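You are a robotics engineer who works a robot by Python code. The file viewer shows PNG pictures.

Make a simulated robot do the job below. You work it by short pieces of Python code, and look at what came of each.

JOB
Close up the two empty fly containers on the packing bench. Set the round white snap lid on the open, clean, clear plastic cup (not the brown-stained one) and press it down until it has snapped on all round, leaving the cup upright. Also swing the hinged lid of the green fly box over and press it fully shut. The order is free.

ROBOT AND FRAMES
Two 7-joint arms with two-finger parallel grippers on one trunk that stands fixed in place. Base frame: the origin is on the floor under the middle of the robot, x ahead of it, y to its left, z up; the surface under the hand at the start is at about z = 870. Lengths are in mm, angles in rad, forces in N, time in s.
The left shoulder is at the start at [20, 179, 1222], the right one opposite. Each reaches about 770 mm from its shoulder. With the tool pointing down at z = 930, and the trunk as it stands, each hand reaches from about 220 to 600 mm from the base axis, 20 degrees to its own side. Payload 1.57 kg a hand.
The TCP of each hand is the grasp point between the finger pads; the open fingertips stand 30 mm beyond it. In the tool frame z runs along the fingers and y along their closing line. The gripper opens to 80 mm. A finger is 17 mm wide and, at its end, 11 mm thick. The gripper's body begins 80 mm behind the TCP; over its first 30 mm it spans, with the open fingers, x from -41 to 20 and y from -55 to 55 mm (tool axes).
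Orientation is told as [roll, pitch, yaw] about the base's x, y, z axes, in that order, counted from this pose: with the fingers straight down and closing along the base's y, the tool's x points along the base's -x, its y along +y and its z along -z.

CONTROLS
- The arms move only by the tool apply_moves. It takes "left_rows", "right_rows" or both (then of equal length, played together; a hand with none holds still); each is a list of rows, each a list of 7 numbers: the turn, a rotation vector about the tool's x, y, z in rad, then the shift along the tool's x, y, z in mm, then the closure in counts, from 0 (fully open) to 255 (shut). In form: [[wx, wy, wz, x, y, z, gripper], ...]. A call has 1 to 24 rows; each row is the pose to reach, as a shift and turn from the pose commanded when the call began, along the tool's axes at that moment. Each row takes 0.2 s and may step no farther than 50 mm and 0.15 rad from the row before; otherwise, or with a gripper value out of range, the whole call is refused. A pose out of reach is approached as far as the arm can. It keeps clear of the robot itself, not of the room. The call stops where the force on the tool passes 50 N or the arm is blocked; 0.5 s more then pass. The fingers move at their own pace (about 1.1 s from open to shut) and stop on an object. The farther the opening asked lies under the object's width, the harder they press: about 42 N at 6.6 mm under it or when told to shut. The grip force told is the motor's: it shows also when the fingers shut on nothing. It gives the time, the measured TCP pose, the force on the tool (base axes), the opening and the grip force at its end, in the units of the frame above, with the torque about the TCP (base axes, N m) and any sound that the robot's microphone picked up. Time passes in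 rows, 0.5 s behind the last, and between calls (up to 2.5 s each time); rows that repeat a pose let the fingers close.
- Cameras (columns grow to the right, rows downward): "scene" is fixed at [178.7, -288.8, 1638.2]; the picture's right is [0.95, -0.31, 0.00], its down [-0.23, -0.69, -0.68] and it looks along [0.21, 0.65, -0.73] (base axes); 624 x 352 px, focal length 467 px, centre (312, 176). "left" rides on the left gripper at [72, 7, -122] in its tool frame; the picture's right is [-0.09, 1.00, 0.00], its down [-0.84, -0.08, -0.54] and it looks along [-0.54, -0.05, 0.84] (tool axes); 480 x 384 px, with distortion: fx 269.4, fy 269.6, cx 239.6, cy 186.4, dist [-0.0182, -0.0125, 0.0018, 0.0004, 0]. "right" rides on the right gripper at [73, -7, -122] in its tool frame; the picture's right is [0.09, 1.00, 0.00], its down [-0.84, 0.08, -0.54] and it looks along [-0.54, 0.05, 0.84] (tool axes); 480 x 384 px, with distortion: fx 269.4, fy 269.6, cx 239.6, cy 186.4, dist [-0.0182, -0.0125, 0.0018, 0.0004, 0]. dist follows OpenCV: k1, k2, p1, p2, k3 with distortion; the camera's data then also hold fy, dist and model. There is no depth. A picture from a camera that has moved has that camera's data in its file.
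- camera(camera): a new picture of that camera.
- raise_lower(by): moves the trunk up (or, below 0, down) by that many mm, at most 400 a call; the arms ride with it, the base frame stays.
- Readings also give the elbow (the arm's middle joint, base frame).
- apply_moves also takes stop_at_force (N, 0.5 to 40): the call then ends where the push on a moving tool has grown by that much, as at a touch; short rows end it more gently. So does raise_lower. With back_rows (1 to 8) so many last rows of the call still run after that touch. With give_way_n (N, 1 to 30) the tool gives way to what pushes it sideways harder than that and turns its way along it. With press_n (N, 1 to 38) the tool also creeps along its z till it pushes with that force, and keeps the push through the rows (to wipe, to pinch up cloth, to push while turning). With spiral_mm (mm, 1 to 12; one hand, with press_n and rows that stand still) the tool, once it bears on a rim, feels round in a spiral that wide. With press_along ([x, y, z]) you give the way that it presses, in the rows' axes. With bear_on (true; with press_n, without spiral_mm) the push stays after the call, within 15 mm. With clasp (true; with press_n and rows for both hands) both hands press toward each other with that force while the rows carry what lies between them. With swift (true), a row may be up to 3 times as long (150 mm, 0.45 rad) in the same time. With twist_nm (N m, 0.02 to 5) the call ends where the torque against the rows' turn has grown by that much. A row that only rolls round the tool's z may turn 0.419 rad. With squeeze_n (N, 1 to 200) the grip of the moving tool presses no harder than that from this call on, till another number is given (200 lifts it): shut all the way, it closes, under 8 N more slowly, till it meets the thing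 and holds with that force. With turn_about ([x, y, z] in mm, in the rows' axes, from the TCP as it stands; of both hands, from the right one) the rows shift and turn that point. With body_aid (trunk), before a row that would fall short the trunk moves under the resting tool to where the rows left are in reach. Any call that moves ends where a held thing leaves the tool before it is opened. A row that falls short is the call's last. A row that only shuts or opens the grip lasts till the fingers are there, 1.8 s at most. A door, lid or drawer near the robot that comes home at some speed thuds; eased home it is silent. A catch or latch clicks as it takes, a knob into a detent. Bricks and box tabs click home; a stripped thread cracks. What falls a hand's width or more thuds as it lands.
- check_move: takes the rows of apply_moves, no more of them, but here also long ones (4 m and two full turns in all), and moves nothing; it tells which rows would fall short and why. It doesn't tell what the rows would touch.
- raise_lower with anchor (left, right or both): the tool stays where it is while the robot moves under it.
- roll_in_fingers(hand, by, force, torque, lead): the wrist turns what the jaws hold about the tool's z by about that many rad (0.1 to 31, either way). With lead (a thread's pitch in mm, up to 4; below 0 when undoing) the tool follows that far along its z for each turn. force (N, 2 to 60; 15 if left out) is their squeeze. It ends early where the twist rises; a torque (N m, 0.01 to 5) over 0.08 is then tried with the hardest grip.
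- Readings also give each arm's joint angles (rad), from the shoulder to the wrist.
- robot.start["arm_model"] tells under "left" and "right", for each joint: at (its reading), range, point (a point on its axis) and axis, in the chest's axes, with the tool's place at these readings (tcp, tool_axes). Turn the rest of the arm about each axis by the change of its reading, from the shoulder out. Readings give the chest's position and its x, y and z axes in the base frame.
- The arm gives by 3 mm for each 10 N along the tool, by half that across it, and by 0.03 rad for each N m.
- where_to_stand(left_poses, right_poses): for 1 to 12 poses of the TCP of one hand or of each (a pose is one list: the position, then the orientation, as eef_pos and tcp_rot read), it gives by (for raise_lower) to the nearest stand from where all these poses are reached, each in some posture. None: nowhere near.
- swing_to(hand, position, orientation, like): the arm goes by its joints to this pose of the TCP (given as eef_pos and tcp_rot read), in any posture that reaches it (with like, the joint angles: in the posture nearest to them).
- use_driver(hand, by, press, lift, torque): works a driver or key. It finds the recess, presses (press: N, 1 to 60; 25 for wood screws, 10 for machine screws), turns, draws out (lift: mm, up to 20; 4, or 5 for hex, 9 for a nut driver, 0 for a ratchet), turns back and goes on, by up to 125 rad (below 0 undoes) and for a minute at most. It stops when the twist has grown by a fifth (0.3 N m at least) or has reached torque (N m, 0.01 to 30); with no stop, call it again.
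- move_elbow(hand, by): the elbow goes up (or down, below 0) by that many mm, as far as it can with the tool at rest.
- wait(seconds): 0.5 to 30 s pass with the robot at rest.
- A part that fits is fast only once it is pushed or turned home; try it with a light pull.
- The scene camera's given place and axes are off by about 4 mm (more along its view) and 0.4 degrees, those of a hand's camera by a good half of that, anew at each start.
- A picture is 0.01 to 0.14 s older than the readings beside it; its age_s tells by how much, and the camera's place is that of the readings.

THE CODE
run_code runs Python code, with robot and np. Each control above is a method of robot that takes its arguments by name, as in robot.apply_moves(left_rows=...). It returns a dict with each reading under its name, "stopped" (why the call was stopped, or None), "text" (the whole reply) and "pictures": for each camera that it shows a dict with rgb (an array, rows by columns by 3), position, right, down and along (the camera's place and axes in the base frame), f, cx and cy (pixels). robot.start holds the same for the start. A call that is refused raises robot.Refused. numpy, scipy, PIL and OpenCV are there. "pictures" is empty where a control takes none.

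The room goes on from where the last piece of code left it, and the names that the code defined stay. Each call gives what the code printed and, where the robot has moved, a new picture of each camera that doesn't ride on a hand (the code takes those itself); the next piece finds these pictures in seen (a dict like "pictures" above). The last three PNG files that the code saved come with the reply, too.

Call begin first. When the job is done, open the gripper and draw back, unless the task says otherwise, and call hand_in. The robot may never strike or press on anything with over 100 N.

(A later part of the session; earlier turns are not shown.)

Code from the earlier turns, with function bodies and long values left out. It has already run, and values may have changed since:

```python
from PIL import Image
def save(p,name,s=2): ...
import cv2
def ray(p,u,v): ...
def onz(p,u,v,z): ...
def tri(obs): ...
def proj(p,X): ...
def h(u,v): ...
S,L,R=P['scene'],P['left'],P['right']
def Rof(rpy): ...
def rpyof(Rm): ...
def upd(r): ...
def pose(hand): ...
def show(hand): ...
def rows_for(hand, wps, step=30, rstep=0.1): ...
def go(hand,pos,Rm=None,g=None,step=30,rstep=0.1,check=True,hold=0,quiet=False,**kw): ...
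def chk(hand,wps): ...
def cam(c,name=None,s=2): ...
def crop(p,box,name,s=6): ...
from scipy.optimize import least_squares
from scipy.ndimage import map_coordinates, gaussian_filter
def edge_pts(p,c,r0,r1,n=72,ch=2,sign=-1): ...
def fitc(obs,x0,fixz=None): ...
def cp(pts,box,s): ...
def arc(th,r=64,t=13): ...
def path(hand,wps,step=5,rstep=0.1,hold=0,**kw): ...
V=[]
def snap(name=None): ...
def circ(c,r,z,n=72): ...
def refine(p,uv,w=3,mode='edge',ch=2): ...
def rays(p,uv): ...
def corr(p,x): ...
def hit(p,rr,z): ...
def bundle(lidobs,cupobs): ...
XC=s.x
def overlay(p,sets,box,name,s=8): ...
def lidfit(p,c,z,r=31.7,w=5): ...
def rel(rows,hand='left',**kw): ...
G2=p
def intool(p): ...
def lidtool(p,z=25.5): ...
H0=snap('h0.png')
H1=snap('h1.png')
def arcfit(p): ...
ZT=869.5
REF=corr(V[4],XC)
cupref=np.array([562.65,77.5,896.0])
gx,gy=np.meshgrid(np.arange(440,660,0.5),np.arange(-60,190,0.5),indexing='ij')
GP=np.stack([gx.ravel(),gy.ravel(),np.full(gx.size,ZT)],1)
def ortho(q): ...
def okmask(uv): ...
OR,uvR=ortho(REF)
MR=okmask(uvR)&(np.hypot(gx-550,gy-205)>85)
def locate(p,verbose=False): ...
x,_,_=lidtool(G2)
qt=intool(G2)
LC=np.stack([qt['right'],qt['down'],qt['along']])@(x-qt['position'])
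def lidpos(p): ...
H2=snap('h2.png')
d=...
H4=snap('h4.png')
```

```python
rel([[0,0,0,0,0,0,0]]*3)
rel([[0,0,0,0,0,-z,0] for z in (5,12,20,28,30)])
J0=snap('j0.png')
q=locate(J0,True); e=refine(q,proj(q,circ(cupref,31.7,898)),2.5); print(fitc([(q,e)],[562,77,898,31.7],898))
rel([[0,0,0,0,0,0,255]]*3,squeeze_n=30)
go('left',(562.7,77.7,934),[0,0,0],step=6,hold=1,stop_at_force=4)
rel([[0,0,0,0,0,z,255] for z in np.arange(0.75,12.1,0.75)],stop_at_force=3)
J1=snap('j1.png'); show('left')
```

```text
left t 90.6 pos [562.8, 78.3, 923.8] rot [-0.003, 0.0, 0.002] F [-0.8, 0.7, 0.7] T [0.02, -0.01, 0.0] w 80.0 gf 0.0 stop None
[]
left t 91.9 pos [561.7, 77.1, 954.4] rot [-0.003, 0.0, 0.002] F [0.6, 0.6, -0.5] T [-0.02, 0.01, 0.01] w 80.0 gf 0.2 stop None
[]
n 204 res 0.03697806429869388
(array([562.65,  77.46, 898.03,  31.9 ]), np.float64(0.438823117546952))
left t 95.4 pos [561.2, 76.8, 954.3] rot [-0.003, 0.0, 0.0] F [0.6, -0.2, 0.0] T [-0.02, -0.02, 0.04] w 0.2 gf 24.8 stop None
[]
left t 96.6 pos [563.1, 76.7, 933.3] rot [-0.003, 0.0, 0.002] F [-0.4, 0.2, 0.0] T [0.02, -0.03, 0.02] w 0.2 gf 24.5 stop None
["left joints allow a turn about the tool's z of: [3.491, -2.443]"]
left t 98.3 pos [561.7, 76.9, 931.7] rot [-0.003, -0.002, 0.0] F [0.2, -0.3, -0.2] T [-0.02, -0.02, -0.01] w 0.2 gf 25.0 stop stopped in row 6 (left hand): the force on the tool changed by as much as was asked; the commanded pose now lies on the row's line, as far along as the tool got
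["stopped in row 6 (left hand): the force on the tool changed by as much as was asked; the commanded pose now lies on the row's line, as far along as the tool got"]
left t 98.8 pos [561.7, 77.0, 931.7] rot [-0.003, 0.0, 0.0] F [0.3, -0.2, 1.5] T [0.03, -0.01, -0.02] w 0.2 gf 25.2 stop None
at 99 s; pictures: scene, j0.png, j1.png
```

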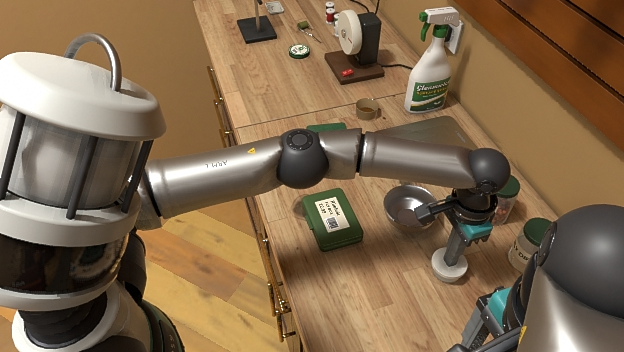

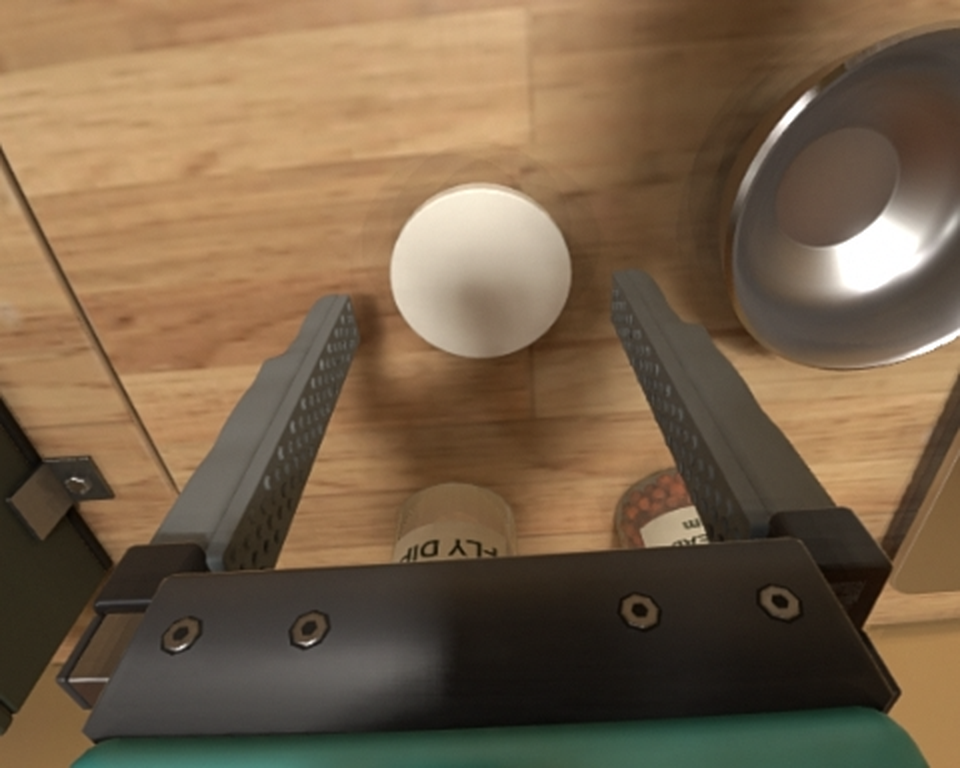

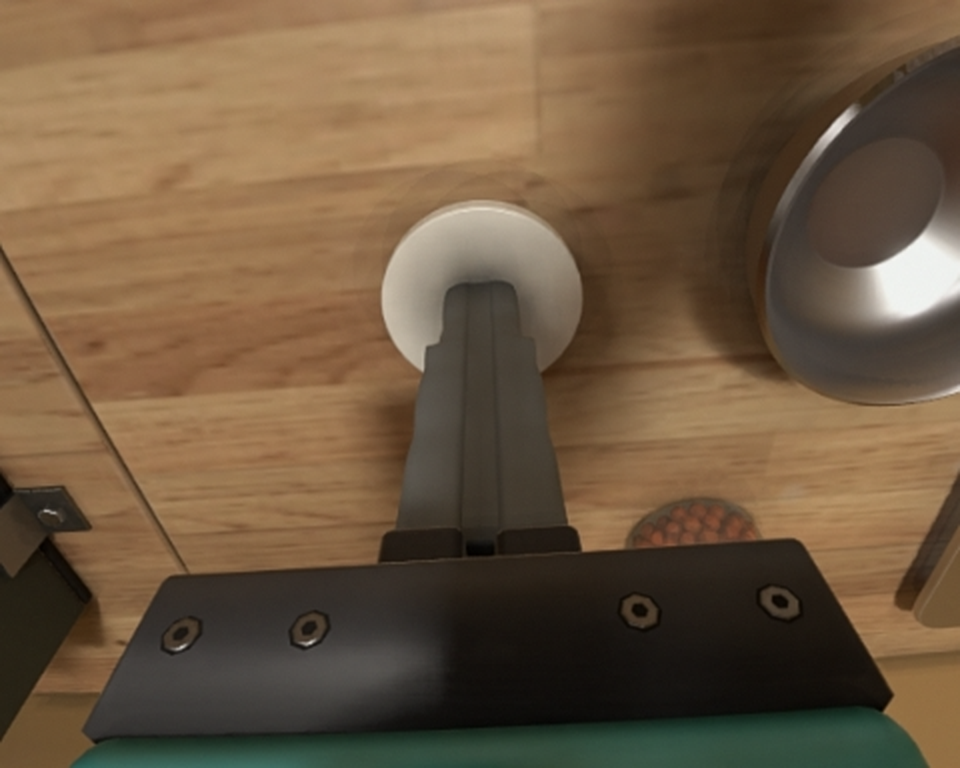

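```python
def tiph(p):
    q=locate(p); qt=intool(G2); tip=np.stack([qt['right'],qt['down'],qt['along']])@(np.array([0,0,30.])-qt['position'])
    return q['position']+np.stack([q['right'],q['down'],q['along']],1)@tip
print('tip before',tiph(J1))
r=rel([[0,0,0,0,0,0,255]]*8,press_n=25)
J2=snap('j2.png'); show('left'); print('tip after',tiph(J2))
```

```text
tip before [561.49  76.96 902.38]
left t 100.5 pos [562.2, 76.9, 931.0] rot [-0.002, -0.009, 0.002] F [-1.7, 0.7, 25.0] T [0.02, 0.1, 0.0] w 0.2 gf 24.6 stop None
[]
left t 101.0 pos [562.3, 76.8, 931.0] rot [-0.002, -0.011, 0.002] F [-1.9, 0.4, 23.8] T [0.03, 0.08, 0.0] w 0.2 gf 24.8 stop None
tip after [562.24  76.51 901.5 ]
at 101 s; pictures: scene, j2.png
```

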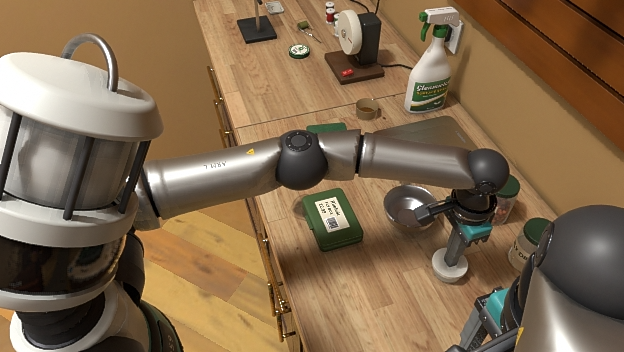

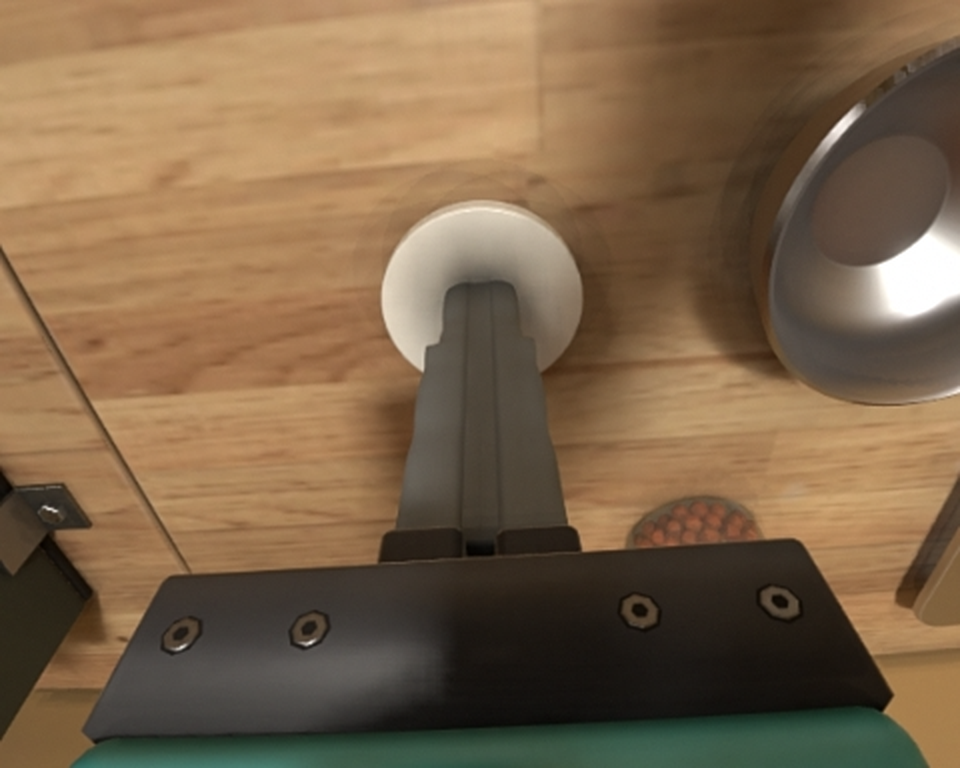

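```python
rel([[0,0,0,0,0,-z,255] for z in (4,8,12,16,18,18)])
for dx,dy in ((-14,0),(0,13),(12,0),(0,-13)):
    go('left',(562.7+dx,77.7+dy,938),[0,0,0],step=8,hold=1,quiet=True)
    rel([[0,0,0,0,0,z,255] for z in np.arange(1,12.1,1)],stop_at_force=3)
    rel([[0,0,0,0,0,0,255]]*5,press_n=18)
    p=snap('k.png'); print((dx,dy),'tip',tiph(p))
    rel([[0,0,0,0,0,-z,255] for z in (4,8,12,15,15)])
go('left',(555,77.7,965),[0,0,0],g=0,step=10,hold=2)
K1=snap('k1.png')
```

```text
left t 102.4 pos [562.3, 75.4, 933.5] rot [0.0, -0.001, -0.002] F [-0.9, -0.1, 0.6] T [0.02, 0.03, -0.01] w 0.2 gf 25.2 stop None
[]
left t 106.0 pos [548.5, 79.8, 930.6] rot [-0.001, 0.001, 0.002] F [1.0, -0.2, 1.0] T [0.01, -0.02, 0.0] w 0.2 gf 24.8 stop stopped in row 11 (left hand): the force on the tool changed by as much as was asked; the commanded pose now lies on the row's line, as far along as the tool got
["stopped in row 11 (left hand): the force on the tool changed by as much as was asked; the commanded pose now lies on the row's line, as far along as the tool got"]
left t 107.1 pos [548.3, 80.0, 930.3] rot [-0.004, -0.007, 0.002] F [-1.1, 1.5, 17.5] T [0.04, 0.0, 0.02] w 0.2 gf 24.9 stop None
[]
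(-14, 0) tip [548.05  79.01 901.84]
left t 108.9 pos [547.7, 80.8, 935.5] rot [-0.001, 0.001, 0.002] F [-0.4, -0.4, 0.4] T [0.0, -0.04, -0.02] w 0.2 gf 23.9 stop None
[]
left t 112.4 pos [562.3, 91.1, 931.0] rot [-0.001, 0.001, 0.0] F [-0.3, -1.7, 1.3] T [0.02, 0.0, -0.03] w 0.2 gf 25.0 stop stopped in row 10 (left hand): the force on the tool changed by as much as was asked; the commanded pose now lies on the row's line, as far along as the tool got
["stopped in row 10 (left hand): the force on the tool changed by as much as was asked; the commanded pose now lies on the row's line, as far along as the tool got"]
left t 113.6 pos [562.8, 89.0, 930.8] rot [-0.003, -0.007, 0.001] F [-1.9, 0.8, 20.0] T [0.0, 0.09, -0.01] w 0.2 gf 25.1 stop None
[]
(0, 13) tip [562.76  90.02 901.48]
left t 115.4 pos [562.6, 89.9, 935.4] rot [-0.002, 0.002, 0.002] F [0.2, 1.1, -0.1] T [0.02, 0.0, -0.04] w 0.2 gf 25.0 stop None
[]
left t 119.1 pos [573.8, 77.1, 931.8] rot [0.005, -0.003, 0.001] F [0.1, 0.2, 0.4] T [0.01, 0.0, -0.03] w 0.2 gf 24.8 stop stopped in row 10 (left hand): the force on the tool changed by as much as was asked; the commanded pose now lies on the row's line, as far along as the tool got
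["stopped in row 10 (left hand): the force on the tool changed by as much as was asked; the commanded pose now lies on the row's line, as far along as the tool got"]
left t 120.2 pos [573.3, 79.0, 931.1] rot [0.006, -0.009, 0.001] F [-0.1, 1.4, 17.7] T [0.01, 0.11, -0.02] w 0.2 gf 24.4 stop None
[]
(12, 0) tip [573.64  77.91 901.93]
left t 121.8 pos [573.3, 77.5, 935.3] rot [0.005, -0.004, 0.002] F [0.0, -0.7, -1.2] T [-0.02, 0.03, 0.0] w 0.2 gf 24.5 stop None
[]
left t 125.7 pos [564.5, 64.7, 931.3] rot [-0.001, -0.001, 0.001] F [0.1, 0.0, -0.1] T [-0.01, -0.01, -0.04] w 0.2 gf 24.7 stop stopped in row 11 (left hand): the force on the tool changed by as much as was asked; the commanded pose now lies on the row's line, as far along as the tool got
["stopped in row 11 (left hand): the force on the tool changed by as much as was asked; the commanded pose now lies on the row's line, as far along as the tool got"]
left t 126.8 pos [562.8, 64.8, 929.5] rot [-0.001, -0.009, -0.002] F [-0.4, 0.7, 17.4] T [0.04, 0.04, 0.0] w 0.2 gf 24.3 stop None
[]
(0, -13) tip [563.05  64.14 901.95]
left t 128.4 pos [563.9, 66.5, 935.8] rot [-0.001, 0.0, 0.001] F [-0.3, 0.8, -0.7] T [-0.01, 0.02, 0.02] w 0.2 gf 24.9 stop None
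[]
left t 129.7 pos [552.8, 76.9, 964.4] rot [-0.001, -0.001, -0.008] F [-0.4, 0.5, -0.9] T [-0.02, -0.02, 0.0] w 79.8 gf 0.1 stop None
["left joints allow a turn about the tool's z of: [3.491, -2.443]"]
at 130 s; pictures: scene, k.png, k1.png
```

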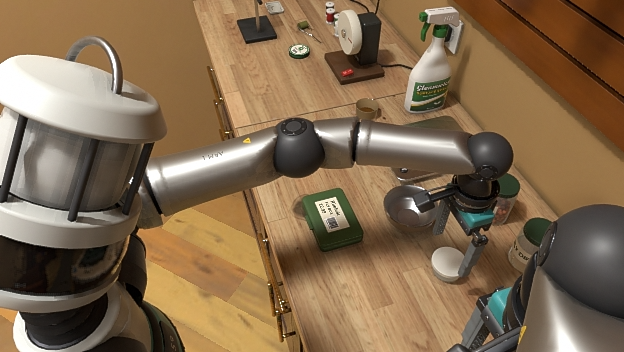

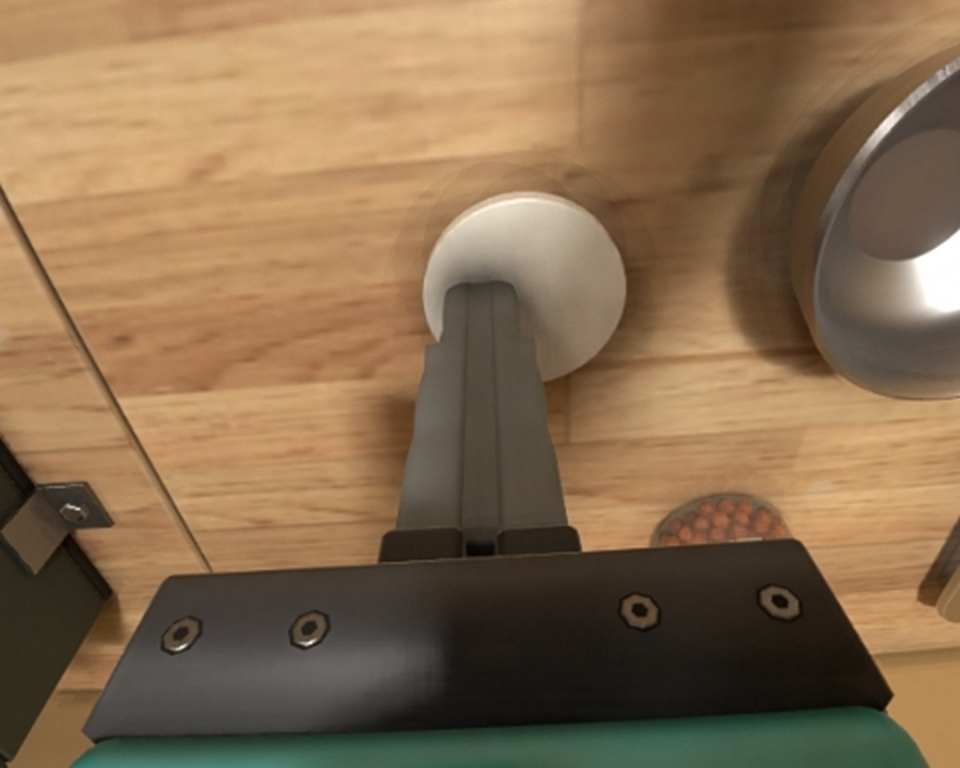

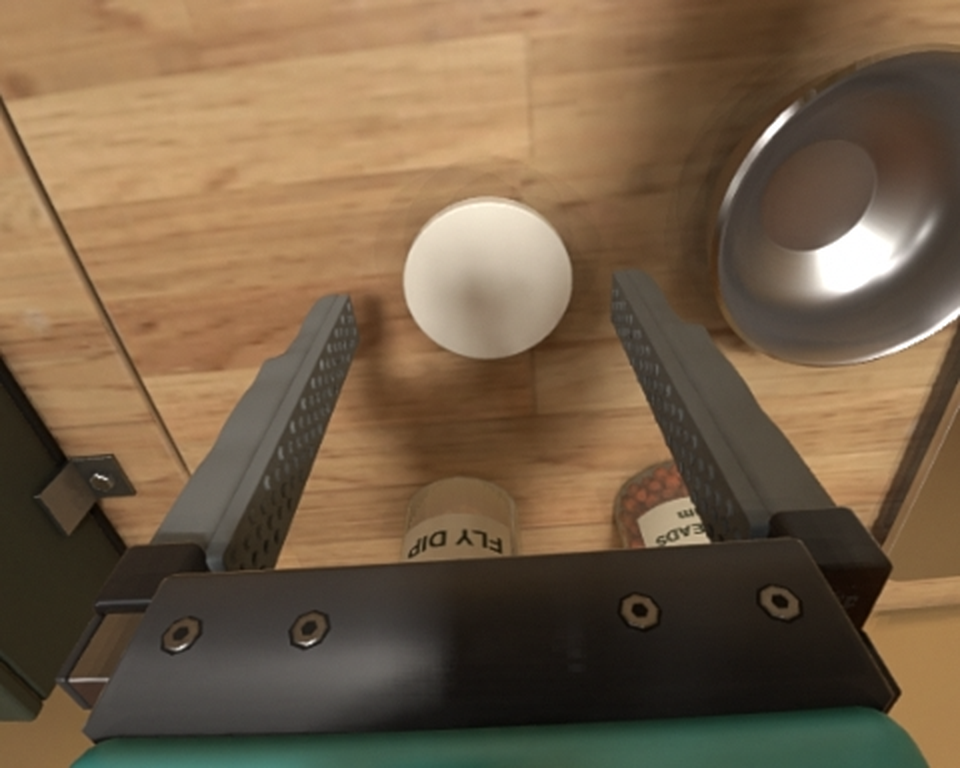

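```python
go('left',(561.6,77.4,945),[0,0,0],g=0,step=8,hold=1,quiet=True)
go('left',(561.6,77.4,923.5),[0,0,0],g=0,step=4,hold=1,stop_at_force=3)
p=snap(); d=lidpos(p)-cupref; print(d)
if np.hypot(*d[:2])>1.0 or abs(d[2]-2.5)>1.2:
    rel([[0,0,0,0.8*d[0],-0.8*d[1],0.8*(d[2]-2.5),0]]*3,stop_at_force=3); p=snap(); print(lidpos(p)-cupref)
rel([[0,0,0,0,0,0,255]]*4,squeeze_n=10)
S0=cam('scene')
rel([[0,0,0,0,0,-z,255] for z in (1,2,4,6,9,12,15,15)],stop_at_force=4)
M0=snap('m0.png'); print(lidpos(M0)-cupref)
S1=cam('scene')
im=np.hstack([s['rgb'][225:300,415:490] for s in (S0,S1)]); Image.fromarray(im).resize((1200,600),Image.BICUBIC).save('pull.png')
```

```text
left t 132.8 pos [563.6, 78.1, 923.8] rot [0.0, -0.003, 0.0] F [-0.3, -0.5, 0.3] T [-0.01, 0.05, -0.02] w 79.8 gf 0.0 stop None
["left joints allow a turn about the tool's z of: [3.491, -2.443]"]
n 188 res 0.04347759012421193
[0.83 0.92 2.96]
left t 134.2 pos [562.1, 75.3, 922.4] rot [0.003, 0.006, 0.001] F [-0.3, 0.3, -0.3] T [0.01, 0.01, 0.02] w 79.8 gf 0.0 stop None
[]
n 186 res 0.043566548598306554
[0.59 0.1  2.13]
left t 136.8 pos [562.0, 75.7, 922.1] rot [0.003, 0.006, 0.001] F [-0.6, 0.2, -0.4] T [-0.01, 0.0, 0.04] w 64.2 gf 10.3 stop None
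[]
left t 138.6 pos [562.9, 78.4, 936.5] rot [0.005, 0.006, 0.001] F [0.7, 0.1, -1.0] T [-0.02, -0.02, 0.0] w 64.2 gf 10.1 stop None
[]
n 201 res 0.03136235385193231
[ 0.69  0.38 15.6 ]
at 139 s; pictures: scene, m0.png, pull.png
```

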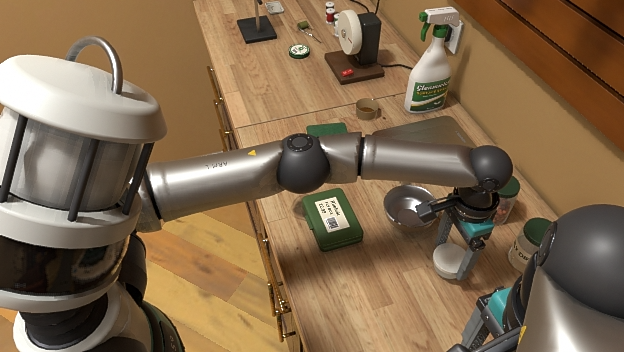

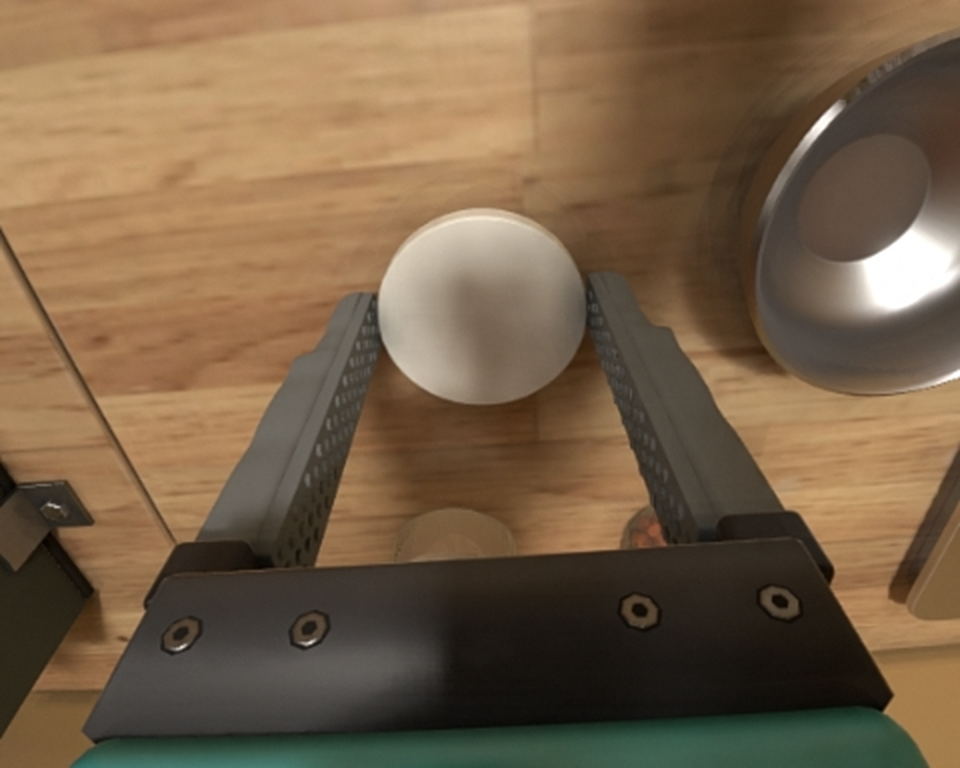

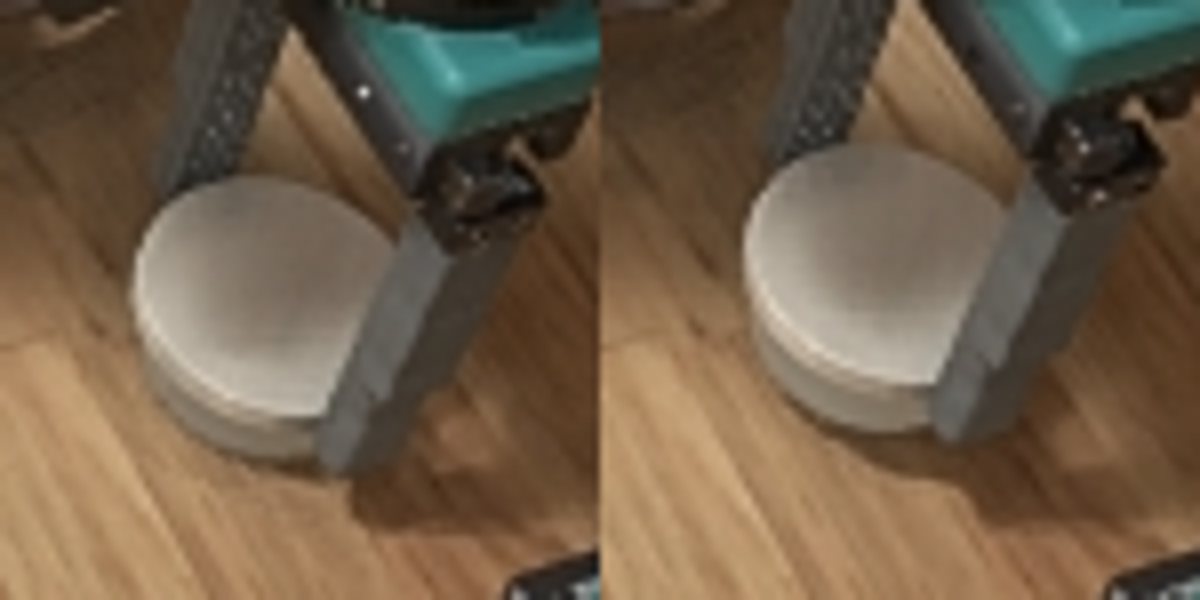

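```python
rel([[0,0,0,0,0,z,255] for z in (3,6,9,11)]+[[0,0,0,0,0,z,255] for z in np.arange(11.5,19.1,0.5)],stop_at_force=3)
p=snap(); print(lidpos(p)-cupref)
rel([[0,0,0,0,0,0,0]]*3)
rel([[0,0,0,0,0,-z,0] for z in (4,10,20,35,50,60,60)])
go('left',(460,80,985),[0,0,0],hold=0)
print(chk('left',[((440,80,950),Rof([0,-0.6,0]),0)]))
```

```text
left t 142.9 pos [563.2, 77.8, 923.5] rot [0.003, 0.006, 0.001] F [0.1, -0.5, 1.0] T [-0.02, -0.04, -0.03] w 64.2 gf 9.7 stop stopped in row 16 (left hand): the force on the tool changed by as much as was asked; the commanded pose now lies on the row's line, as far along as the tool got
["stopped in row 16 (left hand): the force on the tool changed by as much as was asked; the commanded pose now lies on the row's line, as far along as the tool got"]
n 186 res 0.04395023900607953
[0.58 0.24 2.06]
left t 144.3 pos [563.2, 77.8, 923.4] rot [0.003, 0.006, 0.001] F [0.6, 0.5, 0.3] T [0.02, 0.02, -0.04] w 79.8 gf 0.0 stop None
[]
left t 145.9 pos [563.7, 76.5, 983.2] rot [0.003, 0.006, 0.001] F [0.1, -0.1, -0.3] T [0.01, 0.0, -0.02] w 79.8 gf 0.1 stop None
[]
left t 147.2 pos [457.5, 80.8, 981.6] rot [-0.005, -0.005, 0.002] F [-0.5, -0.2, 0.6] T [0.03, -0.02, 0.02] w 79.8 gf 0.1 stop None
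["left joints allow a turn about the tool's z of: [4.014, -1.92]"]
every row is in reach
at 147 s; pictures: scene
```

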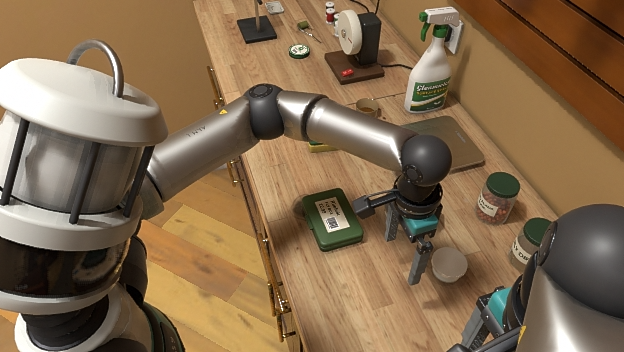

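```python
go('left',(495,80,955),[0,-0.6,0],hold=1,step=15,stop_at_force=5)
N0=cam('left')
Image.fromarray(N0['rgb'][::-1,::-1]).resize((960,768),Image.LANCZOS).save('n0.png')
go('left',(460,80,1000),[0,0,0],hold=0)
go('left',(330,225,990),[0,0,0],hold=0)
go('left',(310,251,950),[0,0,0],hold=1,step=15,stop_at_force=5)
N1=cam('left')
Image.fromarray(N1['rgb'][::-1,::-1]).resize((960,768),Image.LANCZOS).save('n1.png')
Image.fromarray(N1['rgb'][130:270,150:340][::-1,::-1]).resize((1140,840),Image.BICUBIC).save('n1c.png')
```

```text
left t 149.6 pos [494.9, 79.9, 957.8] rot [-0.006, -0.6, 0.006] F [0.0, -0.1, 0.5] T [0.03, 0.01, -0.01] w 79.8 gf 0.0 stop None
["left joints allow a turn about the tool's z of: [4.712, -2.793]"]
left t 151.4 pos [461.0, 80.9, 1001.4] rot [0.004, 0.002, -0.001] F [0.7, -0.1, 0.1] T [0.0, 0.0, 0.03] w 79.8 gf 0.0 stop None
["left joints allow a turn about the tool's z of: [3.84, -1.92]"]
left t 153.3 pos [331.4, 224.3, 989.3] rot [0.004, -0.003, -0.002] F [-0.6, 0.0, 0.1] T [0.01, 0.0, -0.02] w 79.8 gf 0.0 stop None
["left joints allow a turn about the tool's z of: [4.014, -1.92]"]
left t 155.8 pos [310.5, 247.7, 950.5] rot [0.004, -0.001, -0.002] F [-0.1, -0.1, -0.5] T [-0.04, 0.02, 0.04] w 79.8 gf 0.0 stop None
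["left joints allow a turn about the tool's z of: [3.84, -1.92]"]
at 156 s; pictures: scene, n0.png, n1.png, n1c.png
```

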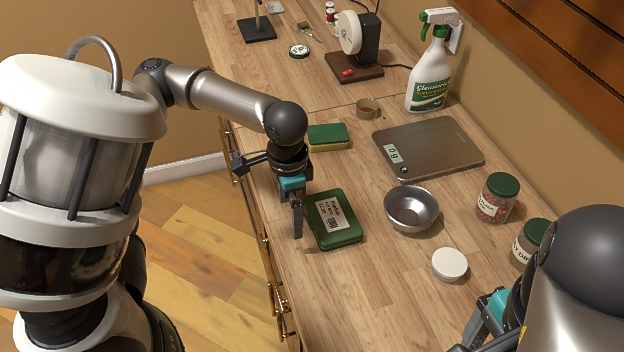

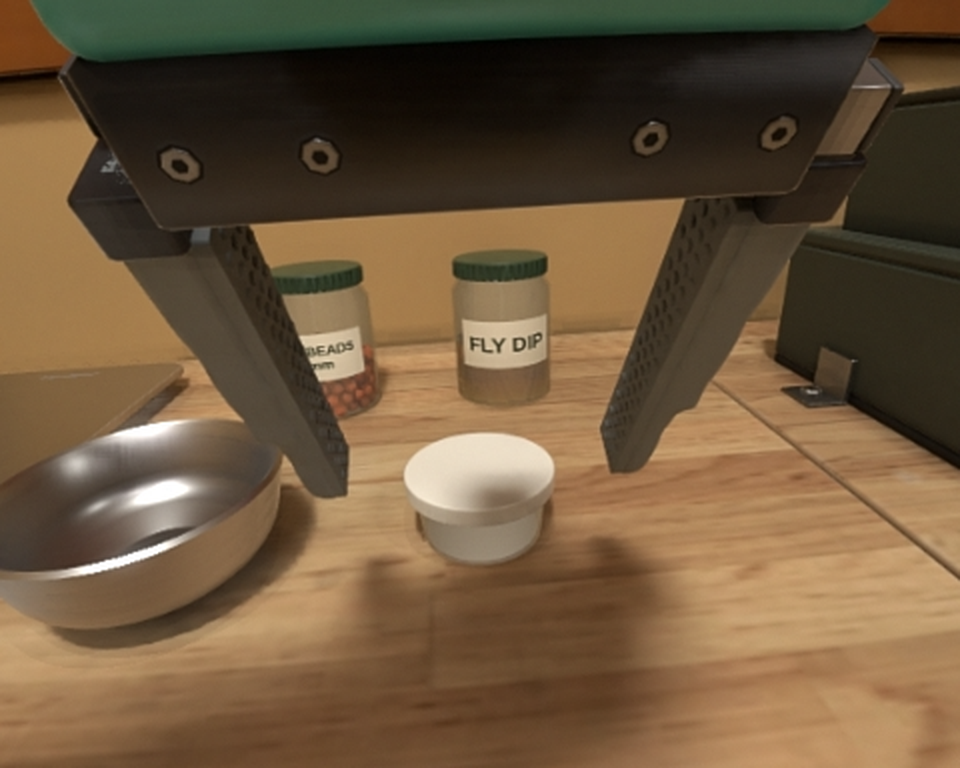

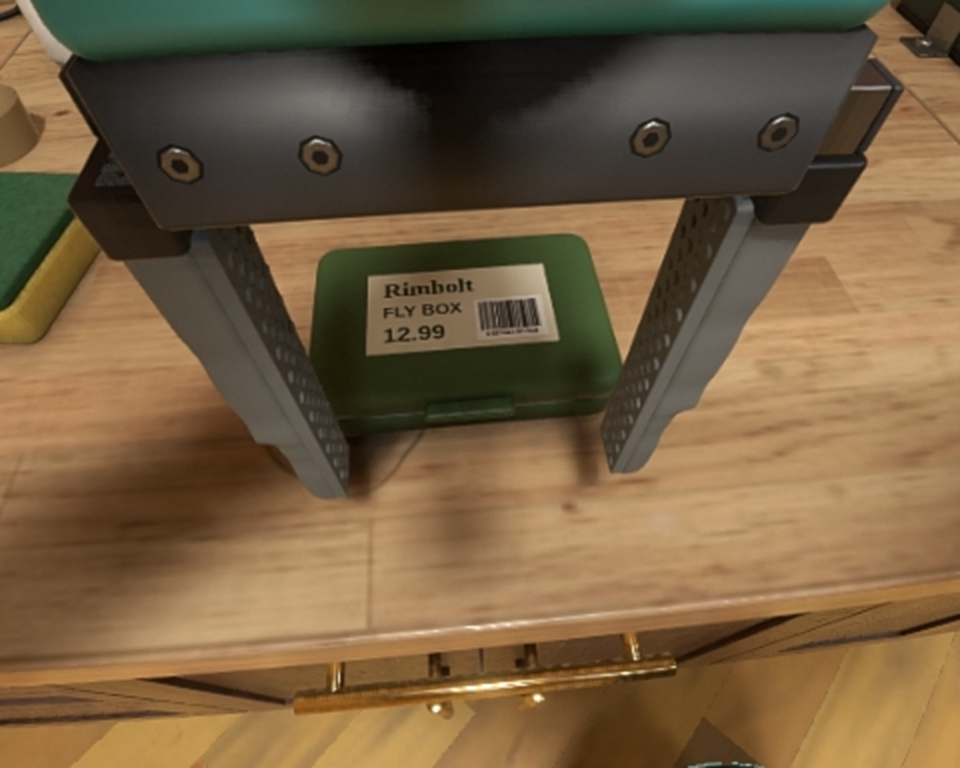

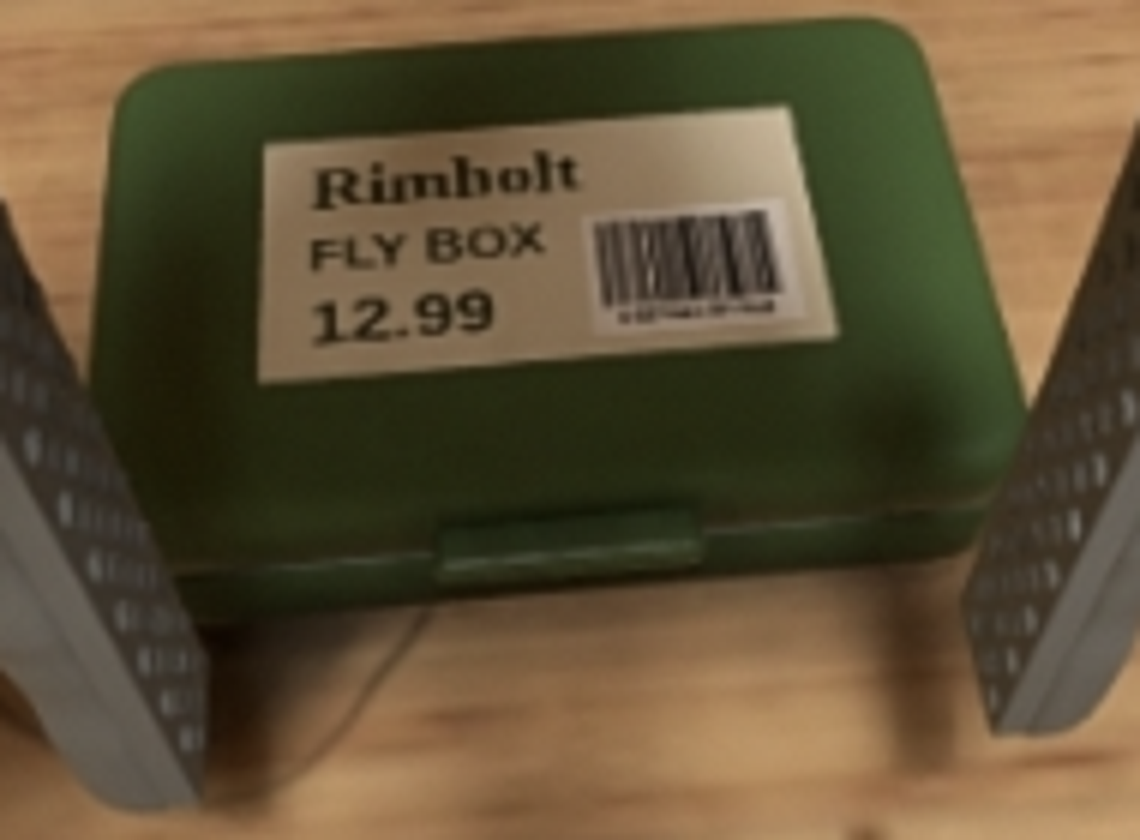

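```python
go('left',(340,290,1030),[0,0,0],hold=0)
go('left',(380,370,1130),[0,0,0],hold=1)
r=upd(robot.wait(seconds=2)); show('left'); show('right')
E=cam('scene','end.png'); save(S,'start.png')
```

```text
left t 156.9 pos [336.5, 290.9, 1030.3] rot [-0.007, 0.003, -0.001] F [-0.3, -0.3, 0.7] T [0.0, -0.01, 0.01] w 79.8 gf 0.0 stop None
["left joints allow a turn about the tool's z of: [3.665, -2.269]"]
left t 158.5 pos [380.2, 372.1, 1129.2] rot [-0.002, 0.003, 0.006] F [0.1, -0.3, 0.3] T [-0.03, -0.01, -0.02] w 79.8 gf 0.0 stop None
["left joints allow a turn about the tool's z of: [3.316, -2.618]"]
left t 160.5 pos [380.0, 371.8, 1129.2] rot [0.0, 0.001, 0.006] F [0.5, 0.4, -0.6] T [-0.02, 0.02, 0.0] w 79.8 gf 0.0 stop None
right t 160.5 pos [382.5, -201.1, 1192.0] rot [0.0, 0.0, 0.004] F [0.3, -0.9, 0.5] T [-0.02, 0.02, -0.01] w 79.8 gf 0.1 stop None
at 160 s; pictures: scene, end.png, start.png
```

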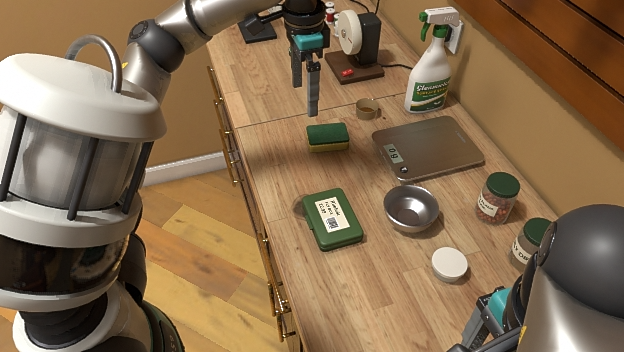

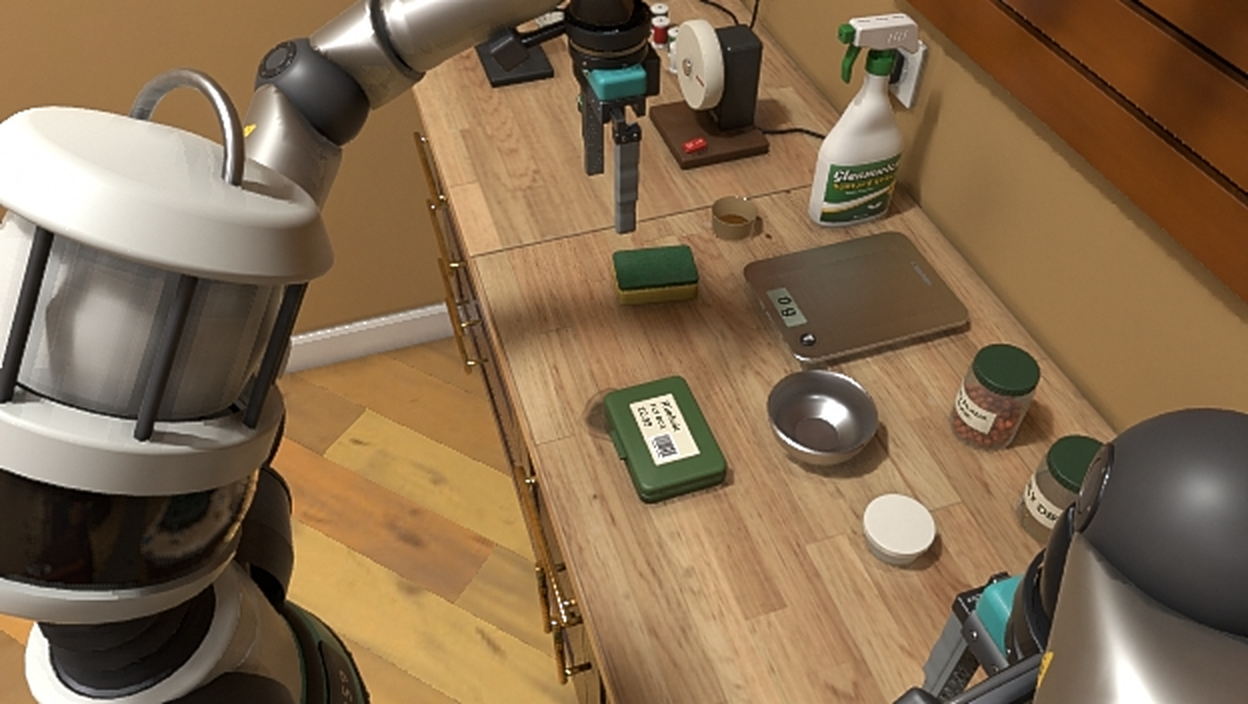

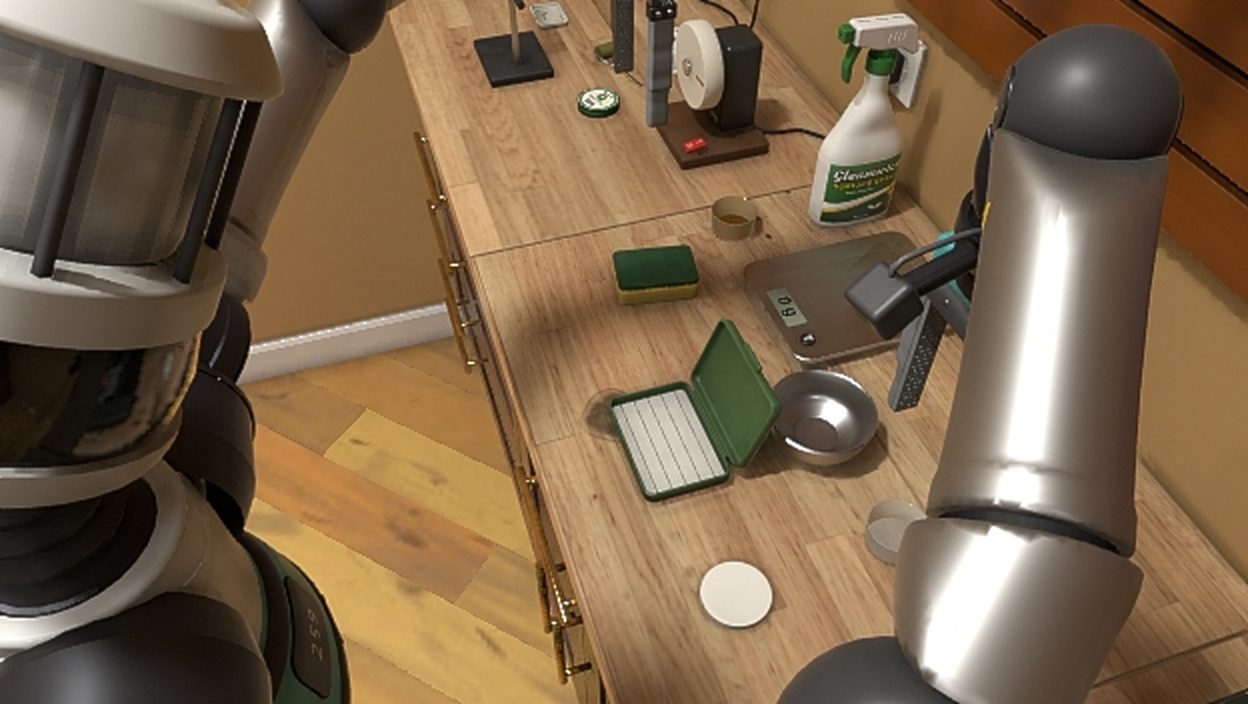

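Request:
hand_in()

```text
Handed in.
```

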